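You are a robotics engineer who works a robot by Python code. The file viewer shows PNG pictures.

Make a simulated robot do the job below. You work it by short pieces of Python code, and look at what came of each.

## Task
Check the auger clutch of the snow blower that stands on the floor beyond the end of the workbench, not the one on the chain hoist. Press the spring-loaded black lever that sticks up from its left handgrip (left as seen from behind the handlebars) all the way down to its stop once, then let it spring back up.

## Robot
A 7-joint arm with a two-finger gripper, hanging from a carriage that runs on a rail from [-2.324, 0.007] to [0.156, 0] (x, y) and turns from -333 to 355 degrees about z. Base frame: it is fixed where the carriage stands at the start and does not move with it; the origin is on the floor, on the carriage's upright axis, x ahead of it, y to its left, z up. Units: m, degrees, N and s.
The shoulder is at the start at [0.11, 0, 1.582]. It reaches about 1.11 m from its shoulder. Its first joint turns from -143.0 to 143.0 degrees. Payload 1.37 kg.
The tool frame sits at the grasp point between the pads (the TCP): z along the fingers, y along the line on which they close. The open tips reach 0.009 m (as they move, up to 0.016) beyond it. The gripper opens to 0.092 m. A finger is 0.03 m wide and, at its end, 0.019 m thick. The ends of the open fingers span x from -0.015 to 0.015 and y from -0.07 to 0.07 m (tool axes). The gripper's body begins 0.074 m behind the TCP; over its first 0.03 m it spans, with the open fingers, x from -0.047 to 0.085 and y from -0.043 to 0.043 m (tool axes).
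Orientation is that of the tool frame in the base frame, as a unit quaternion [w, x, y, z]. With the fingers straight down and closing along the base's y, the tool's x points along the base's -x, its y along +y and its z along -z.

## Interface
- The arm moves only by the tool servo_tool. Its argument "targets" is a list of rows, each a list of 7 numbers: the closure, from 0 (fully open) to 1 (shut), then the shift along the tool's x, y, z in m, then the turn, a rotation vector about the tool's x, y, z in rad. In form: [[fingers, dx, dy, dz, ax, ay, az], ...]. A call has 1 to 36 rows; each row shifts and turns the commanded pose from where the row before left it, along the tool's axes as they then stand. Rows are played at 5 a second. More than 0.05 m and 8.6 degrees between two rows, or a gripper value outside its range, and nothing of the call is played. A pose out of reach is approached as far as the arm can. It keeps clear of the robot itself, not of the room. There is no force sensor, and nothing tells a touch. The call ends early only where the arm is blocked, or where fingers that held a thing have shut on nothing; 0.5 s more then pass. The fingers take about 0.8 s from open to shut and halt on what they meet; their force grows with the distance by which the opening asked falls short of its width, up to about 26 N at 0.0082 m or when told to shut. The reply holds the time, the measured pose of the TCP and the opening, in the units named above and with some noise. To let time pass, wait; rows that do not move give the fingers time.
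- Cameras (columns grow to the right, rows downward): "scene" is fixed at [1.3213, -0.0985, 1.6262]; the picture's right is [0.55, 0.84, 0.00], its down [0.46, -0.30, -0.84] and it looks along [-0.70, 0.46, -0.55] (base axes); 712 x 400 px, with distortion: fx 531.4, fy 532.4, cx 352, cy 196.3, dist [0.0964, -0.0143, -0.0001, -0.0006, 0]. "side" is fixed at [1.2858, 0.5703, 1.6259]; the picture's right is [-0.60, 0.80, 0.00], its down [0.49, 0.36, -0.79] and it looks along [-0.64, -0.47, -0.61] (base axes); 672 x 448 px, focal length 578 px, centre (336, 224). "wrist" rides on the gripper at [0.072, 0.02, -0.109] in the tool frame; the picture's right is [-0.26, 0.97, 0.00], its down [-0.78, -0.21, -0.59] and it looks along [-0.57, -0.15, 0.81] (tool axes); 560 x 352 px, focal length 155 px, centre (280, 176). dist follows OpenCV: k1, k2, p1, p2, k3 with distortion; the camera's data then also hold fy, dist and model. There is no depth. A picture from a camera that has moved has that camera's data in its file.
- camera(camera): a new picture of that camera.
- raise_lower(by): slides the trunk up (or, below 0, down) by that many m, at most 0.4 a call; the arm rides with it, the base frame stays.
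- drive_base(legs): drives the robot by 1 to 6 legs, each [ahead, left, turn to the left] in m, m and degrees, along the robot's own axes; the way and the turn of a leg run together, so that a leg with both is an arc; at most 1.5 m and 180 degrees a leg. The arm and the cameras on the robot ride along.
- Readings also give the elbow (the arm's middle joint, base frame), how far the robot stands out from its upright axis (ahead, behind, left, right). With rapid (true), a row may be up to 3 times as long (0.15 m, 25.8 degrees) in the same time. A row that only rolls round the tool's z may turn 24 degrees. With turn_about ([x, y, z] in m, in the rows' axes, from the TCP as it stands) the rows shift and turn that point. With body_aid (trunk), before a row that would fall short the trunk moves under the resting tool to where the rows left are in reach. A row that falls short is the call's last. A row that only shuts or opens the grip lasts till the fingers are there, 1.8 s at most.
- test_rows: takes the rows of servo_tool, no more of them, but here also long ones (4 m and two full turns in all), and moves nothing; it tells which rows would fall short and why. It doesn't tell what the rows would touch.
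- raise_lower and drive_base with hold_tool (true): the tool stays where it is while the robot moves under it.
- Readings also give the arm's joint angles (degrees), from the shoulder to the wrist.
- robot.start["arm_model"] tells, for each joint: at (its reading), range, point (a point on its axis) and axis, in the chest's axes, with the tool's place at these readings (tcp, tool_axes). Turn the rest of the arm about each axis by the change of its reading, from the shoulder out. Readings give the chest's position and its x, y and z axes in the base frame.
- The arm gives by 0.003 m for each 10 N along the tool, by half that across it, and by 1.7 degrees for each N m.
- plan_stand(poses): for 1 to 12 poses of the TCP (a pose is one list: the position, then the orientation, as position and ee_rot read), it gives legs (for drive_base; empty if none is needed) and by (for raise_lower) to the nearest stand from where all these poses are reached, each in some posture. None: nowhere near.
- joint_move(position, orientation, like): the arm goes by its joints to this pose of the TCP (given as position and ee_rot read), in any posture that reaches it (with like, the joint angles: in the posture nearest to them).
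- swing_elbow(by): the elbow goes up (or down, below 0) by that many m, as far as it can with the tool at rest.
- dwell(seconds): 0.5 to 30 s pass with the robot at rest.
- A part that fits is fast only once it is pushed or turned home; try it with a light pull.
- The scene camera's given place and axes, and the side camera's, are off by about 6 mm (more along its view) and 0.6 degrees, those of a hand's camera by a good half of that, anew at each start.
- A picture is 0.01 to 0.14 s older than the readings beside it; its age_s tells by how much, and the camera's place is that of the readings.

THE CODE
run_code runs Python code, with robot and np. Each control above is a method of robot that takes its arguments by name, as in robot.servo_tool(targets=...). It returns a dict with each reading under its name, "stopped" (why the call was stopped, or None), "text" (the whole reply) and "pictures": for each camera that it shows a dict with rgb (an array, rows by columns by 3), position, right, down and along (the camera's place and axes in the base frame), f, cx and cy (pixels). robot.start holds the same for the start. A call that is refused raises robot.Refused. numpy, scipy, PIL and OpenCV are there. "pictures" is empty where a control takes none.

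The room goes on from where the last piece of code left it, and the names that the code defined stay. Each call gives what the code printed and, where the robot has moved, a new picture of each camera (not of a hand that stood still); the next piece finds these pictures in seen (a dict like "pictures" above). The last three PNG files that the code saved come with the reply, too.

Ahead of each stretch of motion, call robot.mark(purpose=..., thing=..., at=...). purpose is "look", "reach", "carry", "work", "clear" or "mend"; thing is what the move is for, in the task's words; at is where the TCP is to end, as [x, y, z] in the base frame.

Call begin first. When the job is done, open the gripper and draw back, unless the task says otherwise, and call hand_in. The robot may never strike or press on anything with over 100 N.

Request:
begin()

```text
The code runs in /workdir/runs/start0.
time_s: 0.0
position: [0.7986, 0.0174, 1.3618]
ee_rot: [0.001, 0.001, 1.0, -0.001]
finger_gap: 0.092
joint angles: [-25.0, 37.4, 14.7, 2.3, -12.2, -39.3, -8.4]
elbow: [0.5772, 0.0501, 1.5812]
trunk travel left (down, up): [-0.414, 0.167]
robot x, y, heading: [0.0033, -0.001, -0.1]
stands out: [0.857, 0.14, 0.152, 0.103]
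chest position: [-0.0006, -0.0004, 1.497]
chest axes: [[1.0, 0.0, 0.0], [0.0, 1.0, 0.0], [0.0, 0.0, 1.0]]
at 0 s; pictures: scene, wrist, side
```

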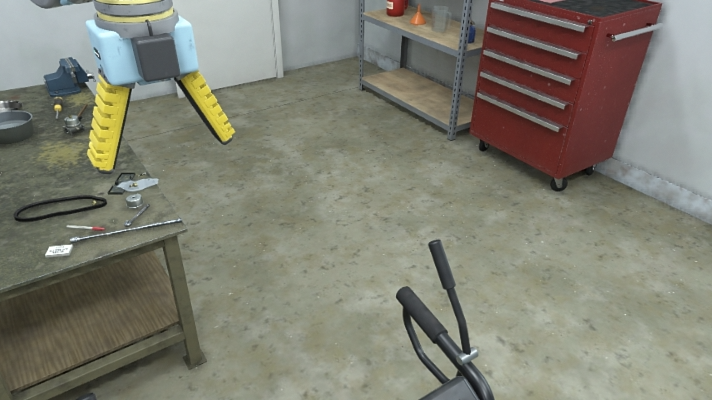

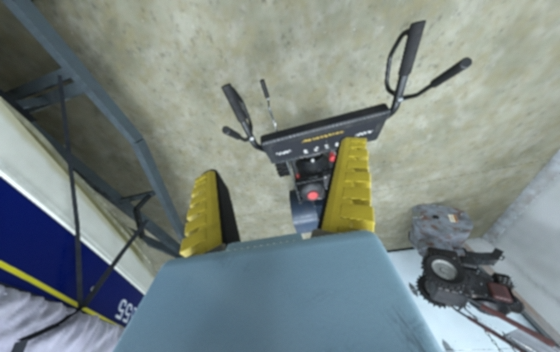

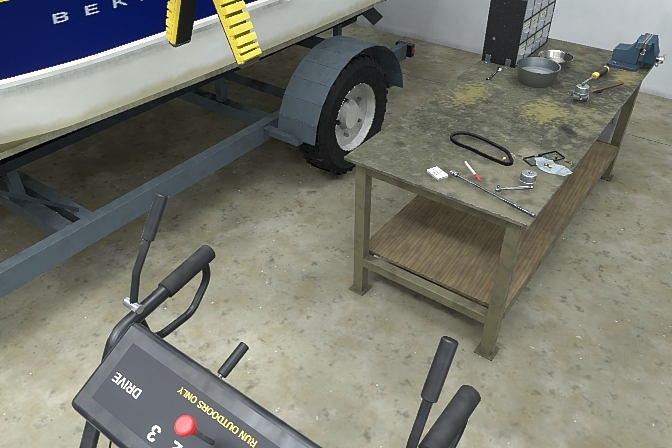

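```python
import cv2, json
from PIL import Image
S=robot.start
print(S.keys())
print(S['text'])
print(S['arm_model'])
for k,p in S['pictures'].items():
    print(k,{a:(b if a!='rgb' else b.shape) for a,b in p.items()})
    im=Image.fromarray(p['rgb'].astype(np.uint8))
    im.resize((im.width*2,im.height*2),Image.LANCZOS).save(f'{k}0.png')
```

```text
dict_keys(['stopped', 'text', 'time_s', 'position', 'ee_rot', 'finger_gap', 'joint angles', 'elbow', 'trunk travel left (down, up)', 'robot x, y, heading', 'stands out', 'chest position', 'chest axes', 'pictures', 'arm_model'])
time_s: 0.0
position: [0.7986, 0.0174, 1.3618]
ee_rot: [0.001, 0.001, 1.0, -0.001]
finger_gap: 0.092
joint angles: [-25.0, 37.4, 14.7, 2.3, -12.2, -39.3, -8.4]
elbow: [0.5772, 0.0501, 1.5812]
trunk travel left (down, up): [-0.414, 0.167]
robot x, y, heading: [0.0033, -0.001, -0.1]
stands out: [0.857, 0.14, 0.152, 0.103]
chest position: [-0.0006, -0.0004, 1.497]
chest axes: [[1.0, 0.0, 0.0], [0.0, 1.0, 0.0], [0.0, 0.0, 1.0]]
{'at': [-24.95, 37.43, 14.7, 2.26, -12.21, -39.34, -8.41], 'range': [[-141.0, 141.0], [-24.0, 37.0], [-36.0, 36.0], [-17.0, 37.0], [-164.0, 164.0], [-39.0, 39.0], [-172.0, 172.0]], 'point': [[0.11, 0.0, 0.085], [0.2072, 0.0452, -0.0719], [0.3271, 0.0819, -0.021], [0.5766, 0.0508, 0.0838], [0.6361, 0.042, 0.116], [0.7982, 0.018, 0.0788], [0.7984, 0.018, 0.0188]], 'axis': [[0.0, 0.0, -1.0], [1.2656, -2.72, 0.0], [0.6881, 0.3202, -1.8504], [-0.1769, -3.926, -0.7451], [0.8723, -0.1288, 0.4717], [-0.4387, -2.9678, 0.0006], [0.002, -0.0005, -1.0]], 'slides': [False, False, False, False, False, False, False], 'tcp': [0.7987, 0.0179, -0.1342], 'tool_axes': [[-1.0, 0.0, -0.002], [0.0, 1.0, -0.0005], [0.002, -0.0005, -1.0]]}
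scene {'position': array([ 1.3213, -0.0985,  1.6262]), 'right': array([0.5481, 0.8364, 0.    ]), 'down': array([ 0.4571, -0.2996, -0.8374]), 'along': array([-0.7004,  0.459 , -0.5465]), 'f': 531.4, 'cx': 352.0, 'cy': 196.3, 'fy': 532.4, 'dist': array([ 0.0964, -0.0143, -0.0001, -0.0006,  0.    ]), 'model': 'radial', 'age_s': 0.028, 'rgb': (400, 712, 3)}
wrist {'position': array([0.7264, 0.0381, 1.4727]), 'right': array([ 2.625e-01,  9.650e-01, -5.000e-04]), 'down': array([ 0.7787, -0.2116,  0.5908]), 'along': array([ 0.57  , -0.1555, -0.8069]), 'f': 155.1, 'cx': 280.0, 'cy': 176.0, 'age_s': 0.014, 'rgb': (352, 560, 3)}
side {'position': array([1.2858, 0.5703, 1.6259]), 'right': array([-0.596,  0.803,  0.   ]), 'down': array([ 0.4881,  0.3623, -0.794 ]), 'along': array([-0.6376, -0.4732, -0.6079]), 'f': 578.4, 'cx': 336.0, 'cy': 224.0, 'age_s': 0.044, 'rgb': (448, 672, 3)}
at 0 s; pictures: scene0.png, wrist0.png, side0.png
```

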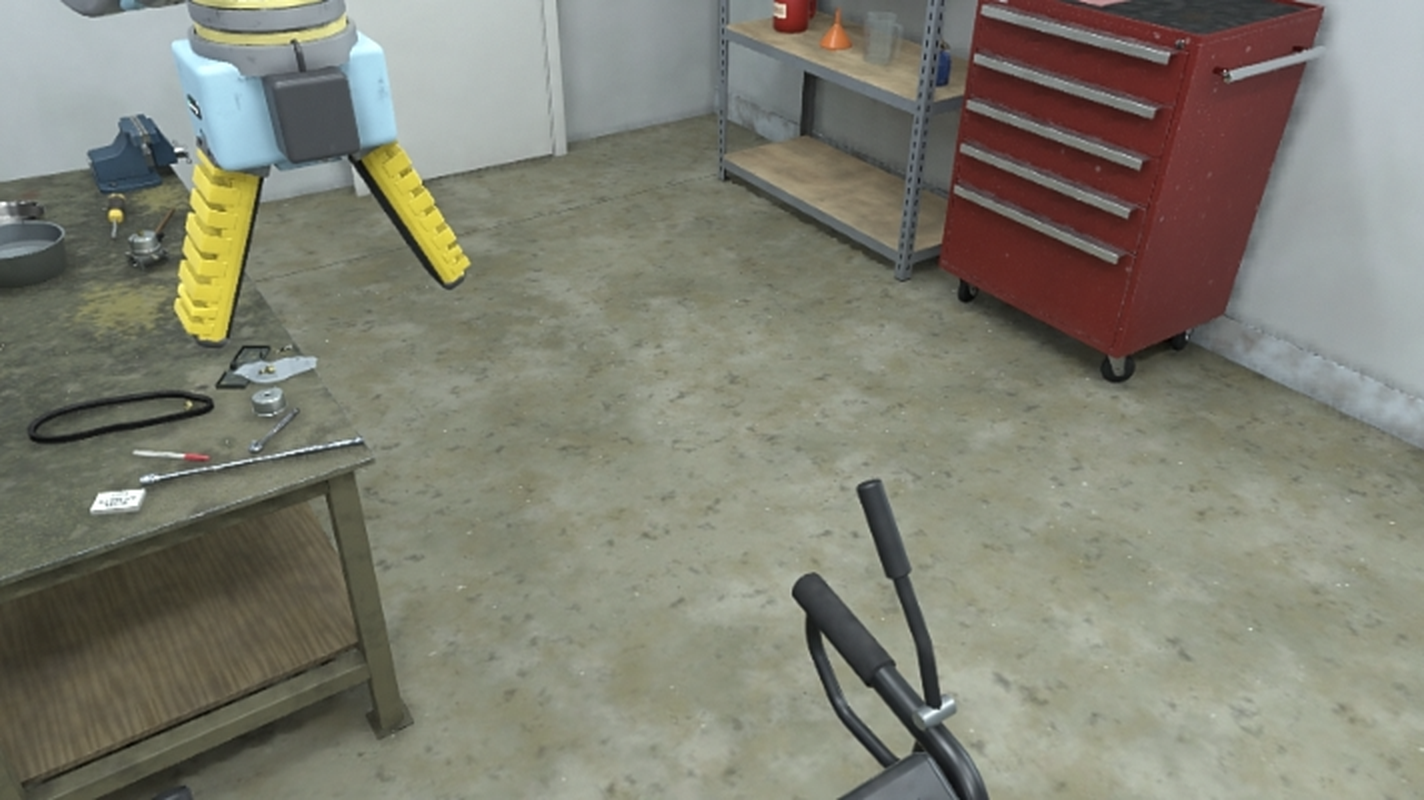

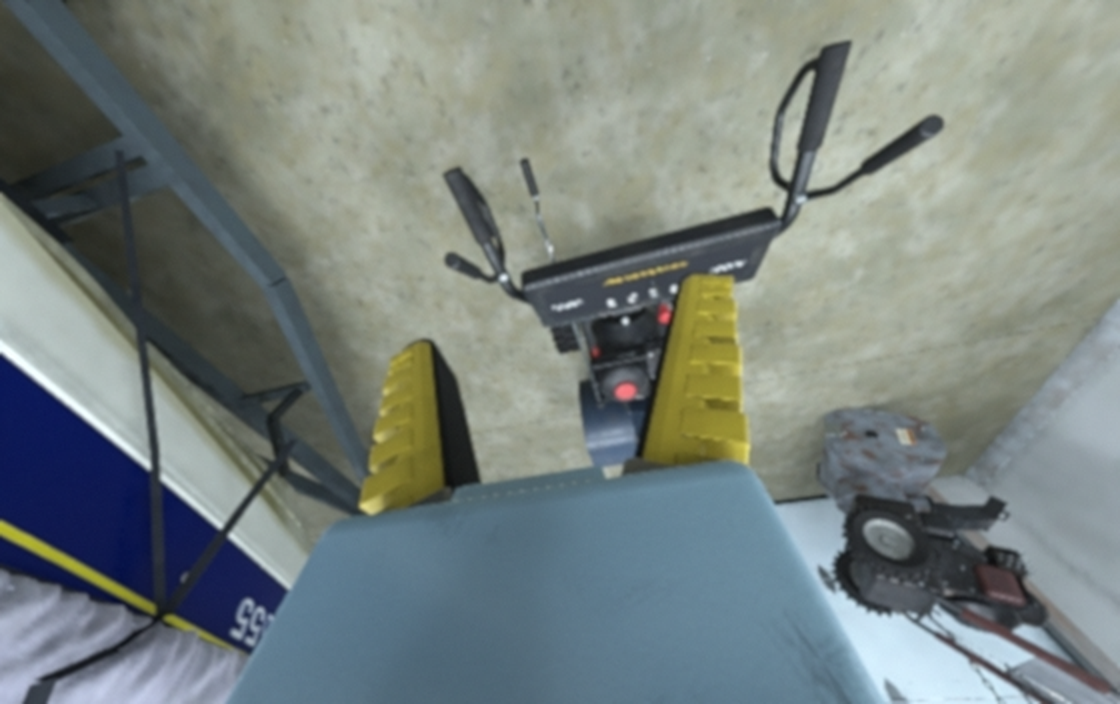

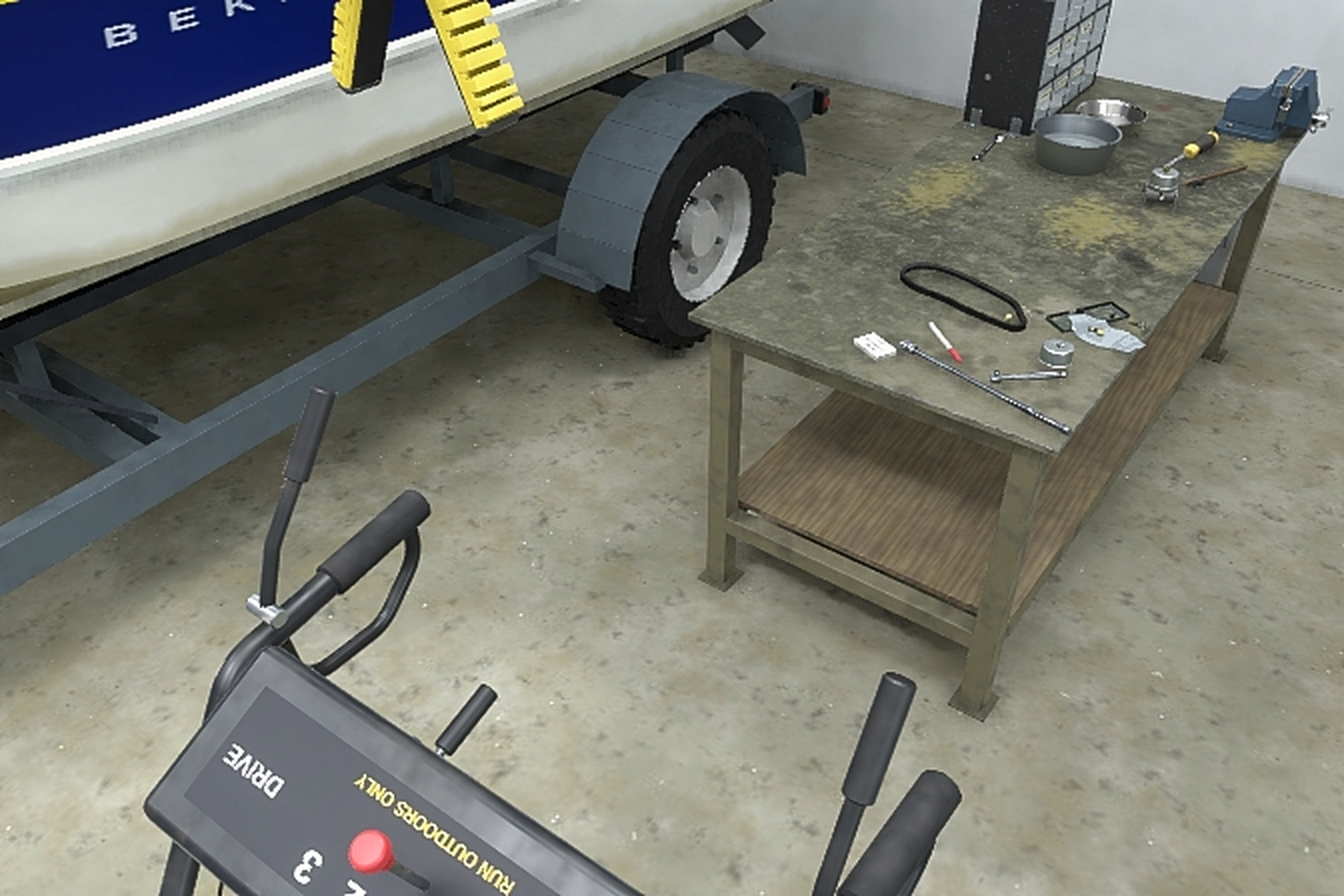

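```python
from PIL import ImageDraw
def crop(p,box,s,name,grid=10,pts=None):
    im=Image.fromarray(p['rgb'].astype(np.uint8)).crop(box)
    im=im.resize((im.width*s,im.height*s),Image.BICUBIC)
    a=np.asarray(im).astype(float)/255
    a=a**0.75
    im=Image.fromarray((a*255).astype(np.uint8))
    d=ImageDraw.Draw(im)
    for u in range((box[0]//grid+1)*grid,box[2],grid):
        x=(u-box[0]+0.5)*s
        d.line([(x,0),(x,8)],fill=(255,0,0)); d.text((x+2,8),str(u),fill=(255,0,0))
    for v in range((box[1]//grid+1)*grid,box[3],grid):
        y=(v-box[1]+0.5)*s
        d.line([(0,y),(8,y)],fill=(255,0,0)); d.text((10,y-5),str(v),fill=(255,0,0))
    if pts is not None:
        for (u,v) in pts:
            x=(u-box[0]+0.5)*s;y=(v-box[1]+0.5)*s
            d.ellipse([x-2,y-2,x+2,y+2],fill=(0,255,0))
    im.save(name)
P0=S['pictures']
crop(P0['scene'],(380,225,510,400),6,'a.png')
crop(P0['side'],(385,320,500,448),8,'b.png')
crop(P0['wrist'],(365,10,485,130),8,'c.png')
```

```text
at 0 s; pictures: a.png, b.png, c.png
```

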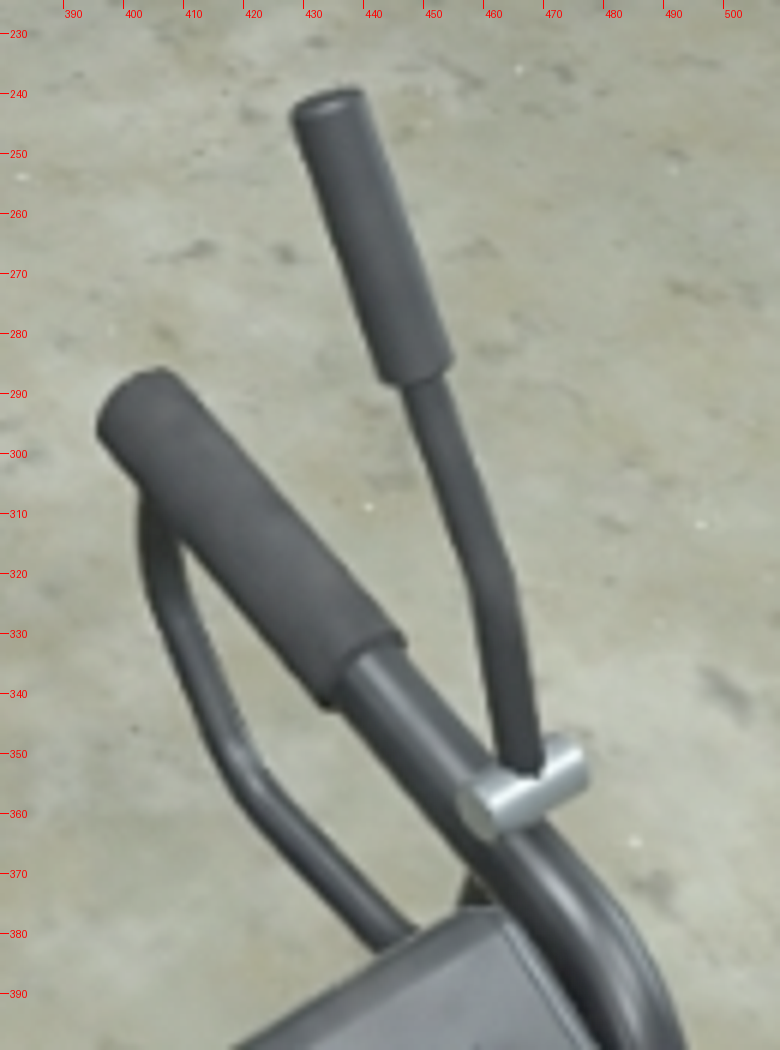

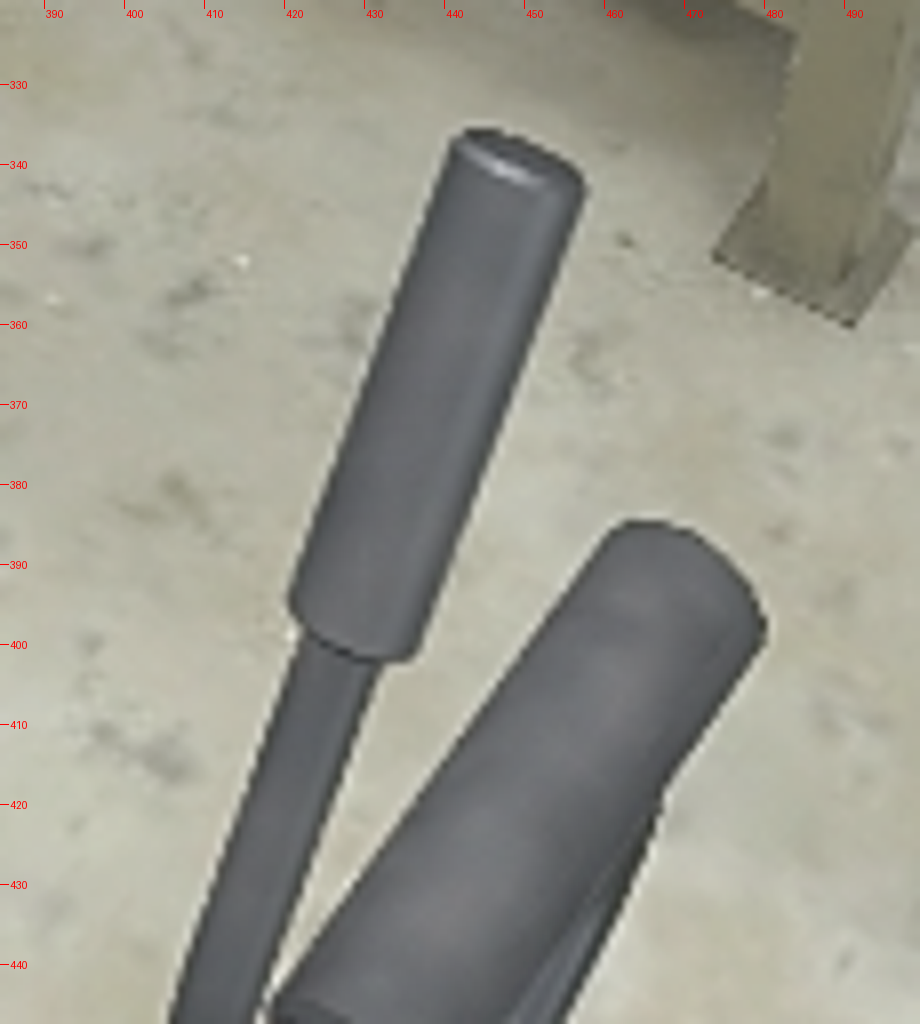

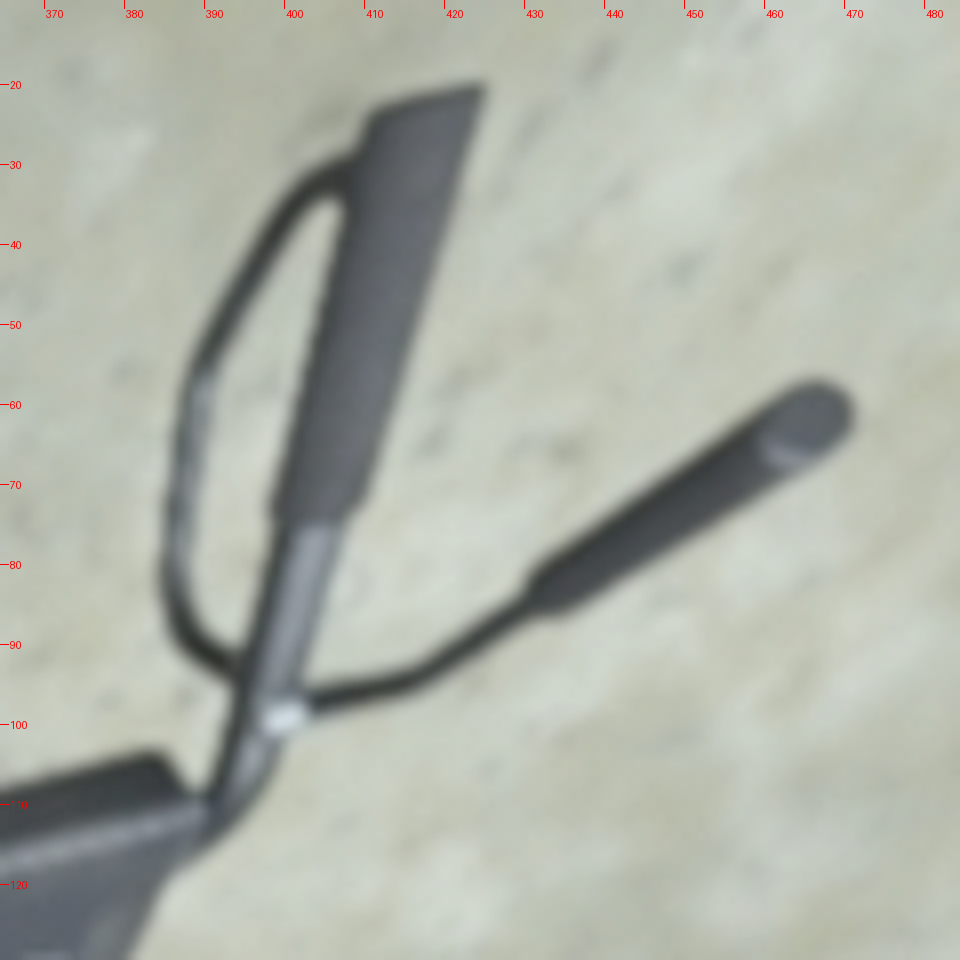

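```python
def ray(p,uv):
    K=np.array([[p['f'],0,p['cx']],[0,p.get('fy',p['f']),p['cy']],[0,0,1.]])
    d=np.array(p.get('dist',np.zeros(5)),float)
    n=cv2.undistortPoints(np.array([[uv]],float),K,d)[0,0]
    r=n[0]*np.array(p['right'])+n[1]*np.array(p['down'])+np.array(p['along'])
    return np.array(p['position']),r/np.linalg.norm(r)
def proj(p,X):
    X=np.atleast_2d(X)-p['position']
    c=np.stack([X@p['right'],X@p['down'],X@p['along']],1)
    K=np.array([[p['f'],0,p['cx']],[0,p.get('fy',p['f']),p['cy']],[0,0,1.]])
    d=np.array(p.get('dist',np.zeros(5)),float)
    return cv2.projectPoints(c,np.zeros(3),np.zeros(3),K,d)[0][:,0]
def tri(obs):
    A=np.zeros((3,3));b=np.zeros(3)
    for p,uv in obs:
        o,r=ray(p,uv);M=np.eye(3)-np.outer(r,r);A+=M;b+=M@o
    X=np.linalg.solve(A,b)
    res=[np.round(proj(p,X)[0]-uv,1) for p,uv in obs]
    return X,res
np.set_printoptions(precision=4,suppress=True)
sc,sd,wr=P0['scene'],P0['side'],P0['wrist']
F={'tip':[(sc,(434,241.5)),(sd,(449.3,339.3)),(wr,(465.5,62))],
'sleeve0':[(sc,(449,285.5)),(sd,(428.5,397.5)),(wr,(433.5,83))],
'bend':[(sc,(461.5,321)),(wr,(416.5,94.5))],
'pivot':[(sc,(466.8,355.7)),(wr,(400,99))],
'gripend':[(sc,(402.5,292)),(sd,(470,393)),(wr,(418,22))],
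'grip0':[(sc,(440,337)),(wr,(404,73.5))]}
X={}
for k,o in F.items():
    X[k],r=tri(o);print(k,X[k],r)
    if len(o)==3:
        for i in range(3):
            print('    ',tri([o[j] for j in range(3) if j!=i]))
crop(P0['side'],(100,180,230,350),6,'b.png')
crop(P0['wrist'],(210,70,290,160),10,'c.png')
crop(P0['wrist'],(250,90,400,170),8,'a.png')
```

```text
tip [0.8206 0.3957 1.0863] [array([2.8, 0.8]), array([-1.2, -2.4]), array([-0.3, -1.4])]
     (array([0.8232, 0.3983, 1.0858]), [array([-0.4,  0.2]), array([ 0.4, -0.3])])
     (array([0.8215, 0.3893, 1.0927]), [array([ 0.5, -0.7]), array([-1.1,  0.2])])
     (array([0.8153, 0.3964, 1.0813]), [array([0.8, 1.4]), array([ 0.8, -2. ])])
sleeve0 [0.8641 0.3979 1.0213] [array([3.1, 1.5]), array([-1.5, -2.9]), array([ 0.3, -1.5])]
     (array([0.867 , 0.4004, 1.0199]), [array([-1. ,  0.4]), array([ 0.7, -0.5])])
     (array([0.8646, 0.3904, 1.0296]), [array([ 0.4, -0.4]), array([-0.5,  0. ])])
     (array([0.8586, 0.3993, 1.0157]), [array([1.1, 1.8]), array([ 1.1, -2.6])])
bend [0.8994 0.3926 0.9786] [array([ 0.5, -0.5]), array([-0.5,  0. ])]
pivot [0.9216 0.3903 0.9175] [array([-0.4,  0.4]), array([ 0.3, -0. ])]
gripend [0.7359 0.4105 0.9004] [array([3.3, 0.7]), array([-1. , -2.4]), array([-0.8, -1.2])]
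     (array([0.7388, 0.4135, 0.8999]), [array([-0.1,  0. ]), array([ 0.1, -0.1])])
     (array([0.7385, 0.4024, 0.9113]), [array([ 1.1, -1.1]), array([-1.4,  0.4])])
     (array([0.7282, 0.4112, 0.8918]), [array([0.9, 1.5]), array([ 0.9, -2.1])])
grip0 [0.8534 0.3979 0.8972] [array([ 1.2, -1.2]), array([-1.2,  0.2])]
at 0 s; pictures: b.png, c.png, a.png
```

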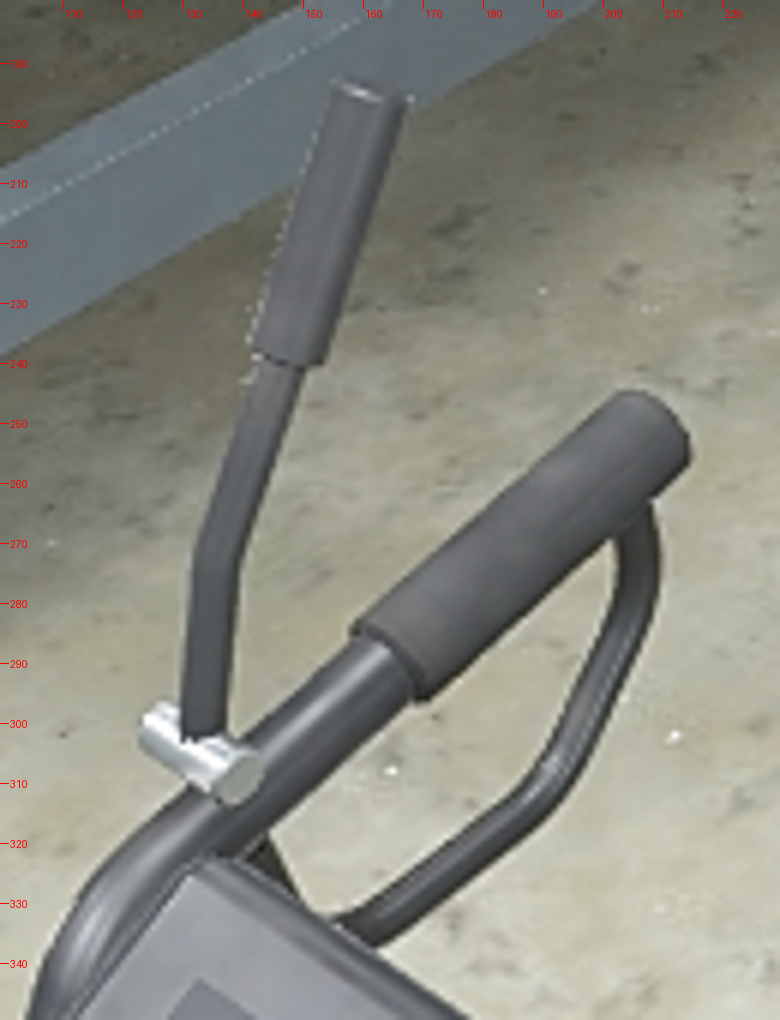

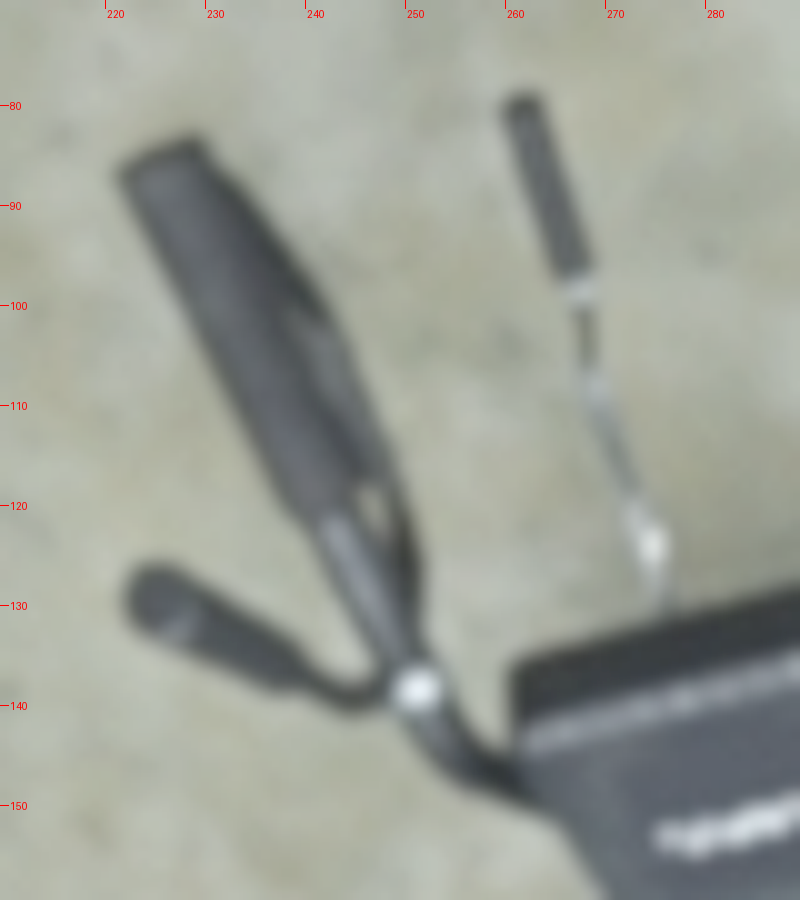

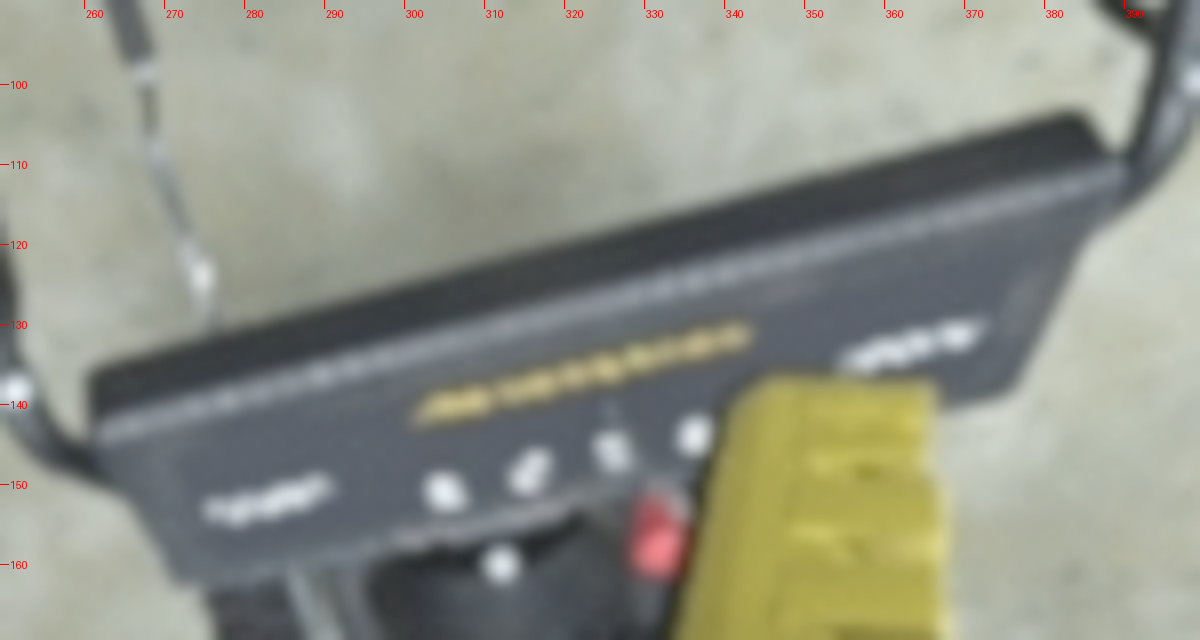

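```python
FR={'tip':[(sd,(161,194.5)),(wr,(225.5,129.5))],
'sleeve0':[(sd,(147.5,238.5)),(wr,(237.5,136))],
'bend':[(sd,(135.5,273)),(wr,(244.5,139.3))],
'pivot':[(sd,(133,305)),(wr,(251.2,138.5))],
'gripend':[(sd,(208.5,251.5)),(wr,(225.5,85))],
'grip0':[(sd,(164.5,289.5)),(wr,(241.5,120.5))]}
XR={}
for k,o in FR.items():
    XR[k],r=tri(o);print(k,XR[k],r)
crop(sc,(0,150,220,380),5,'a.png')
crop(sd,(400,120,600,370),5,'b.png')
crop(sc,(75,60,250,185),6,'c.png')
```

```text
tip [ 0.8236 -0.1334  1.0821] [array([0.2, 0.1]), array([-0.1,  0.1])]
sleeve0 [ 0.8674 -0.1352  1.0164] [array([-0.4, -0.1]), array([ 0.1, -0.2])]
bend [ 0.9024 -0.1383  0.9618] [array([0.2, 0.1]), array([-0.1,  0.1])]
pivot [ 0.9256 -0.1318  0.9075] [array([0.8, 0.2]), array([-0.2,  0.3])]
gripend [ 0.7371 -0.1484  0.8925] [array([0.1, 0. ]), array([-0. ,  0.1])]
grip0 [ 0.8556 -0.1445  0.8843] [array([-1.2, -0.3]), array([ 0.3, -0.5])]
at 0 s; pictures: a.png, b.png, c.png
```

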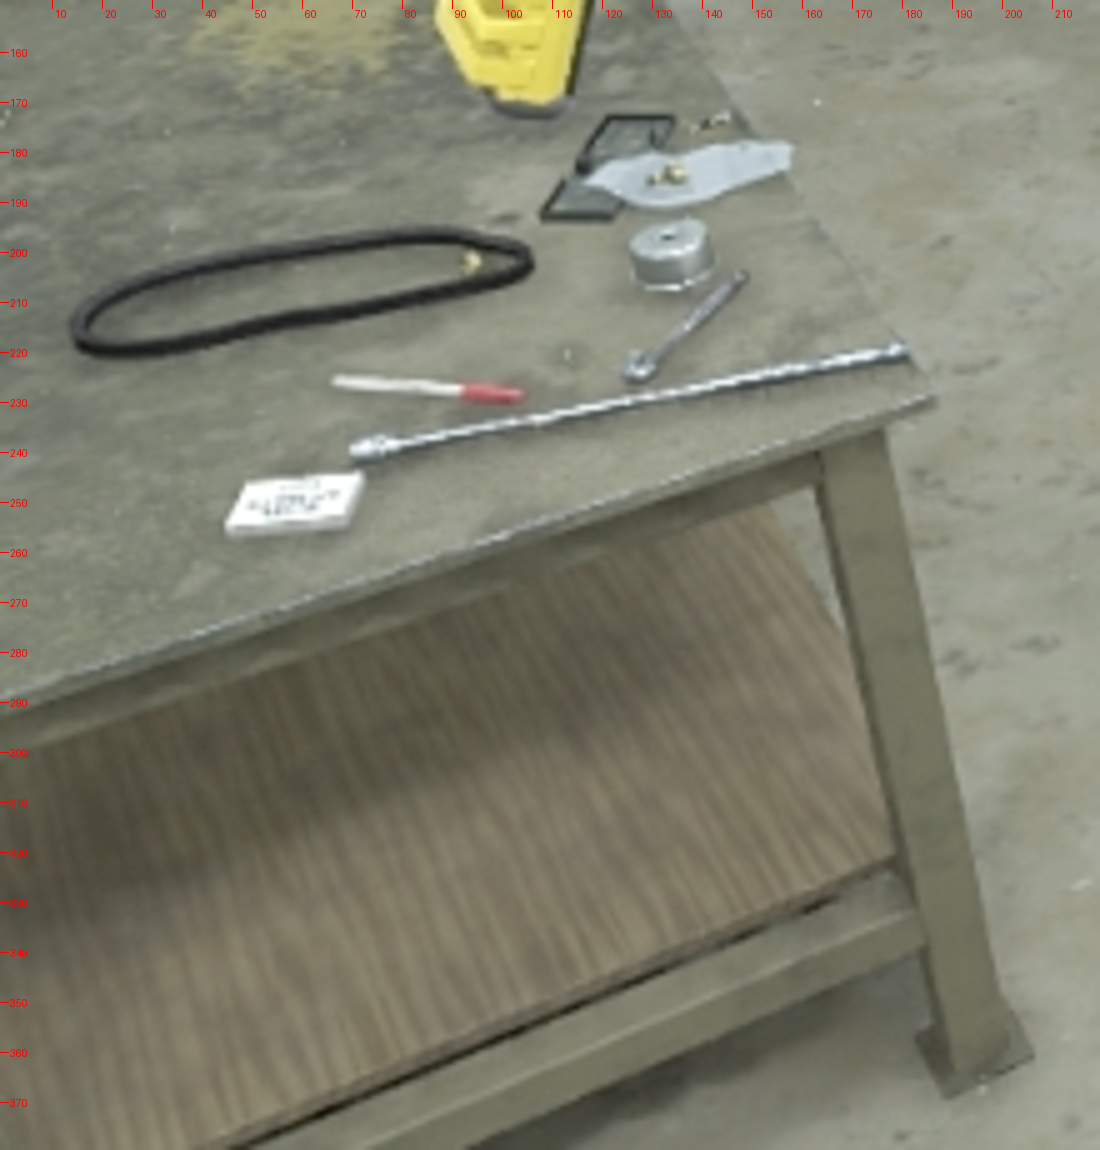

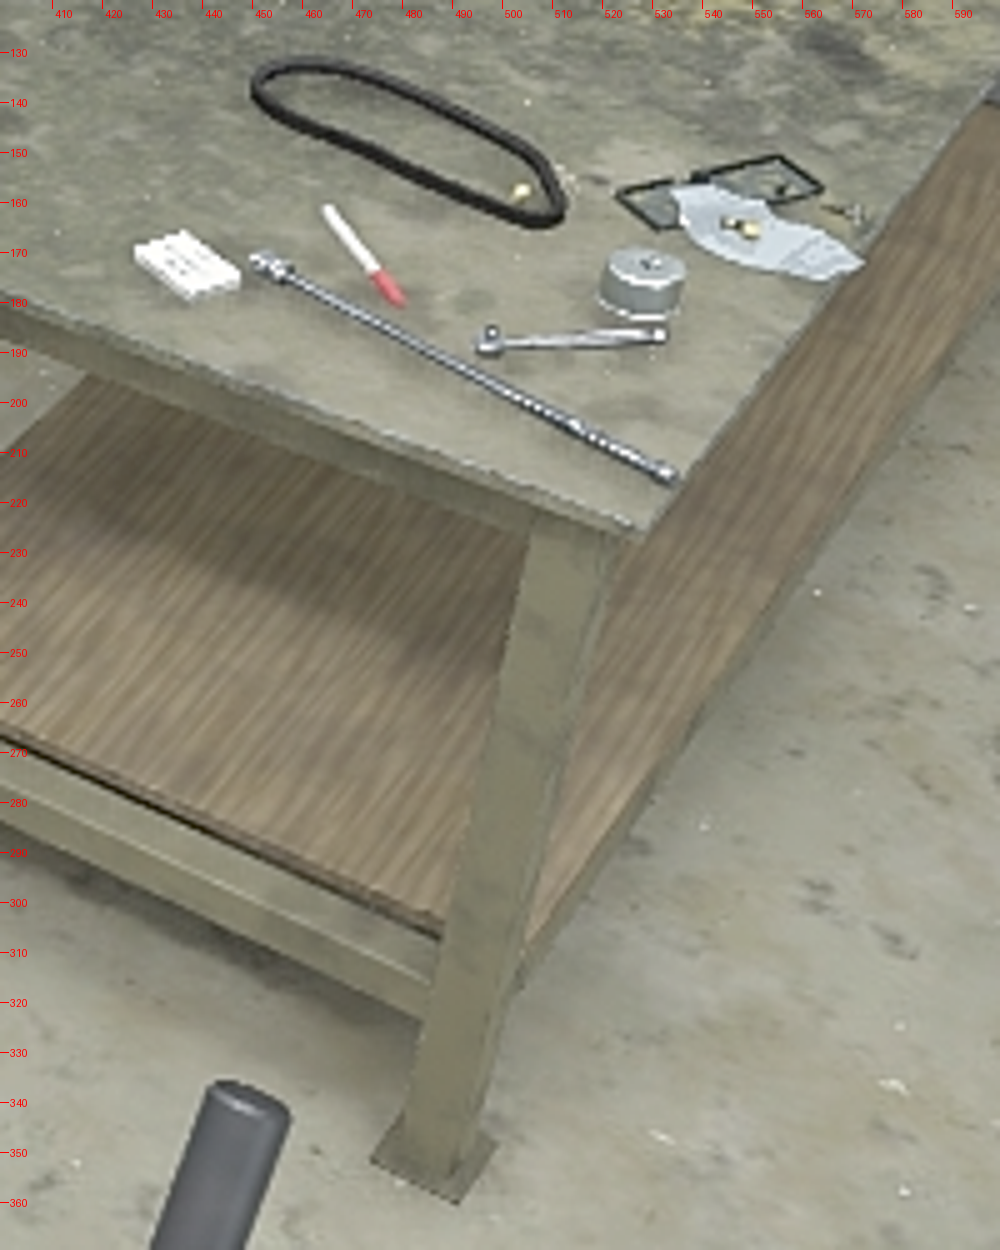

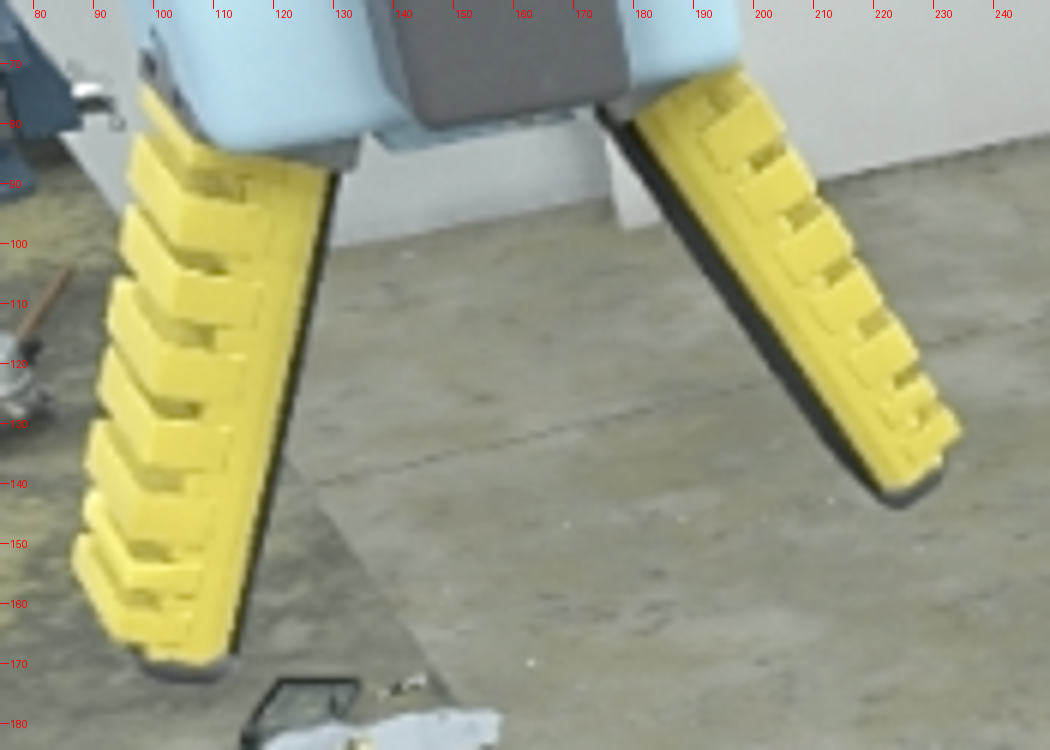

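```python
from scipy.optimize import least_squares
from scipy.spatial.transform import Rotation as Rot
LM=[((93.8,201.8),(503.8,157.6),None),((134.3,184.3),(549.8,165.4),None),((133.3,196.8),(529.6,172),None),
((186.5,229),(528,226),None),((104,228.6),(480,180),None),((66,225.6),(464.8,161),None),((107.8,193),(523,158),None),
((121,173),(555.5,150.7),None),((134.3,173),(564,157),None),((206.3,360.7),(491.2,360.2),0.003),((189.3,368.8),(473.6,351.6),0.003)]
def adj(p,v):
    q=dict(p);R=Rot.from_rotvec(v[3:]).as_matrix()
    q['position']=p['position']+v[:3]
    for k in('right','down','along'):q[k]=R@p[k]
    return q
keys=list(F)
def model(v):
    cams=[adj(p,v[6*i:6*i+6]) for i,p in enumerate((sc,sd,wr))]
    yaw,off=v[18:20]
    n=np.array([-np.sin(yaw),np.cos(yaw),0])
    L=v[20:20+18].reshape(6,3)
    Rr=L-2*np.outer((L-[0.85,0,0])@n-off,n)
    return cams,L,Rr,v[38:].reshape(-1,3)
def resid(v):
    cams,L,Rr,M=model(v);r=[]
    cm={id(sc):cams[0],id(sd):cams[1],id(wr):cams[2]}
    for i,s in enumerate((1,1,.55)):
        r+=list(v[6*i:6*i+3]/(0.004*s))+list(v[6*i+3:6*i+6]/(np.radians(.38)*s))
    for i,k in enumerate(keys):
        for p,uv in F[k]: r+=list((proj(cm[id(p)],L[i])[0]-uv-PX)/0.6)
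        for p,uv in FR[k]: r+=list((proj(cm[id(p)],Rr[i])[0]-uv-PX)/0.6)
    for m,(a,b,z) in zip(M,LM):
        r+=list((proj(cams[0],m)[0]-a-PX)/.6)+list((proj(cams[1],m)[0]-b-PX)/.6)
        if z is not None:r.append((m[2]-z)/0.003)
    return np.array(r)
for PX in (0,0.5):
    v0=np.r_[np.zeros(18),0,0.13,np.array([X[k] for k in keys]).ravel(),np.array([tri([(sc,a),(sd,b)])[0] for a,b,z in LM]).ravel()]
    o=least_squares(resid,v0,x_scale=0.01)
    cams,L,Rr,M=model(o.x)
    sig=np.sqrt(np.diag(np.linalg.inv(o.jac.T@o.jac)))
    print('cost',o.cost,len(o.fun)-len(v0));print(o.x[:18].reshape(3,6),o.x[18:20])
    for i,k in enumerate(keys):print(k,L[i],Rr[i],sig[20+3*i:23+3*i])
    print(M[[3,9,10]])
```

```text
cost 14.816665969283683 47
[[ 0.0015 -0.0005 -0.0021  0.0043  0.0016 -0.0085]
 [-0.0019 -0.001  -0.002  -0.0055  0.0018 -0.0023]
 [ 0.0001  0.0005  0.0015  0.0015 -0.0024  0.003 ]] [0.0004 0.1337]
tip [0.8233 0.3971 1.0899] [ 0.8235 -0.1297  1.0899] [0.0025 0.0026 0.0029]
sleeve0 [0.8664 0.399  1.025 ] [ 0.8666 -0.1315  1.025 ] [0.0025 0.0026 0.0032]
bend [0.9018 0.4009 0.9735] [ 0.902  -0.1334  0.9735] [0.0027 0.0029 0.0036]
pivot [0.9251 0.3968 0.9171] [ 0.9253 -0.1293  0.9171] [0.0028 0.003  0.0039]
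gripend [0.7388 0.4112 0.9051] [ 0.739  -0.1438  0.9051] [0.0029 0.0028 0.0037]
grip0 [0.8552 0.4057 0.8941] [ 0.8554 -0.1382  0.8941] [0.0029 0.0031 0.0041]
[[-0.0996  0.2267  0.617 ]
 [-0.1165  0.2098  0.0022]
 [-0.1147  0.1441  0.0034]]
cost 14.05375526962971 47
[[ 0.0016 -0.0001 -0.0017  0.0046  0.0018 -0.0078]
 [-0.0016 -0.0011 -0.0014 -0.0062  0.0013 -0.0019]
 [-0.      0.0004  0.0011  0.0009 -0.002   0.0026]] [0.0007 0.1342]
tip [0.8242 0.3973 1.0903] [ 0.8245 -0.1289  1.0903] [0.0025 0.0026 0.0029]
sleeve0 [0.8674 0.3992 1.0256] [ 0.8677 -0.1307  1.0256] [0.0025 0.0026 0.0032]
bend [0.9028 0.4009 0.9744] [ 0.9032 -0.1324  0.9744] [0.0027 0.0029 0.0036]
pivot [0.9262 0.3968 0.9182] [ 0.9266 -0.1282  0.9182] [0.0028 0.003  0.0039]
gripend [0.7399 0.4114 0.9056] [ 0.7403 -0.1431  0.9056] [0.0029 0.0028 0.0037]
grip0 [0.8564 0.4057 0.8951] [ 0.8567 -0.1373  0.8951] [0.0029 0.0031 0.0041]
[[-0.0981  0.2272  0.6166]
 [-0.1143  0.2105  0.0022]
 [-0.1125  0.1448  0.0034]]
at 0 s; pictures: none, as the robot has not moved
```

```python
PX=0.5
BA=o.x.copy()
piv=np.array([0.9257,0.398,0.9177]);th0=59.5
def un(th):
    t=np.radians(th);return np.array([-np.cos(t),0,np.sin(t)]),np.array([np.sin(t),0,np.cos(t)])
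edge=np.array([-0.015,0,-0.016]);s_c=0.168;n_c=0.013
def tcp_at(th,gap=0):
    u,n=un(th);return piv+s_c*u+(n_c+gap)*n-edge
def Rq(q):return Rot.from_quat([q[1],q[2],q[3],q[0]])
Rdown=Rq([0,0,1,0])
def rows_from(p0,R0,poses):
    rows=[];p=np.array(p0,float);R=R0
    for g,p1,R1 in poses:
        rows.append([float(g)]+[float(a) for a in R.inv().apply(p1-p)]+[float(a) for a in (R.inv()*R1).as_rotvec()])
        p,R=np.array(p1),R1
    return rows
p0=np.array(S['position']);R0=Rq(S['ee_rot'])
pre=tcp_at(th0,0.03)
c1=p0+(pre-p0)*0.35+np.array([0.01,0.01,0.02]);c2=pre+np.array([0.02,-0.04,0.07])
tt=np.linspace(0,1,400)[:,None]
B=(1-tt)**3*p0+3*(1-tt)**2*tt*c1+3*(1-tt)*tt**2*c2+tt**3*pre
sl=np.r_[0,np.cumsum(np.linalg.norm(np.diff(B,axis=0),axis=1))]
def ease(N,a=3,b=3):
    w=np.ones(N)
    for i in range(a):w[i]=min(w[i],(i+1)/(a+1))
    for i in range(b):w[-1-i]=min(w[-1-i],(i+1)/(b+1))
    return np.cumsum(w)/w.sum()
e=ease(15,3,4)
poses=[(min(1,(i+1)/9),np.array([np.interp(f*sl[-1],sl,B[:,k]) for k in range(3)]),R0*Rot.from_rotvec(f*(R0.inv()*Rdown).as_rotvec())) for i,f in enumerate(e)]
rows_app=rows_from(p0,R0,poses)
print(pre,sl[-1],max(np.linalg.norm(r[1:4]) for r in rows_app))
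arc=[(1,tcp_at(t),Rdown) for t in np.linspace(th0,0,12)]
print(robot.test_rows(targets=rows_from(p0,R0,poses+arc))['text'])
```

```text
[0.8925 0.398  1.1003] 0.47725510888432954 0.041500018268807955
would fall short: row 4, 5, 6, 7, 8, 9, 10, 11, 12, 24, 25 (row 4: joint 2, 6 at its end (1 is at the shoulder); short by 0.016 m and 0.0 degrees; no clear posture reaches the last pose from here; it does with the tool turned by [21.0, -21.0, 0.0] degrees about the base axes; with body_aid the robot looks for a place from which the rows are in reach)
at 0 s; pictures: scene, wrist, side
```

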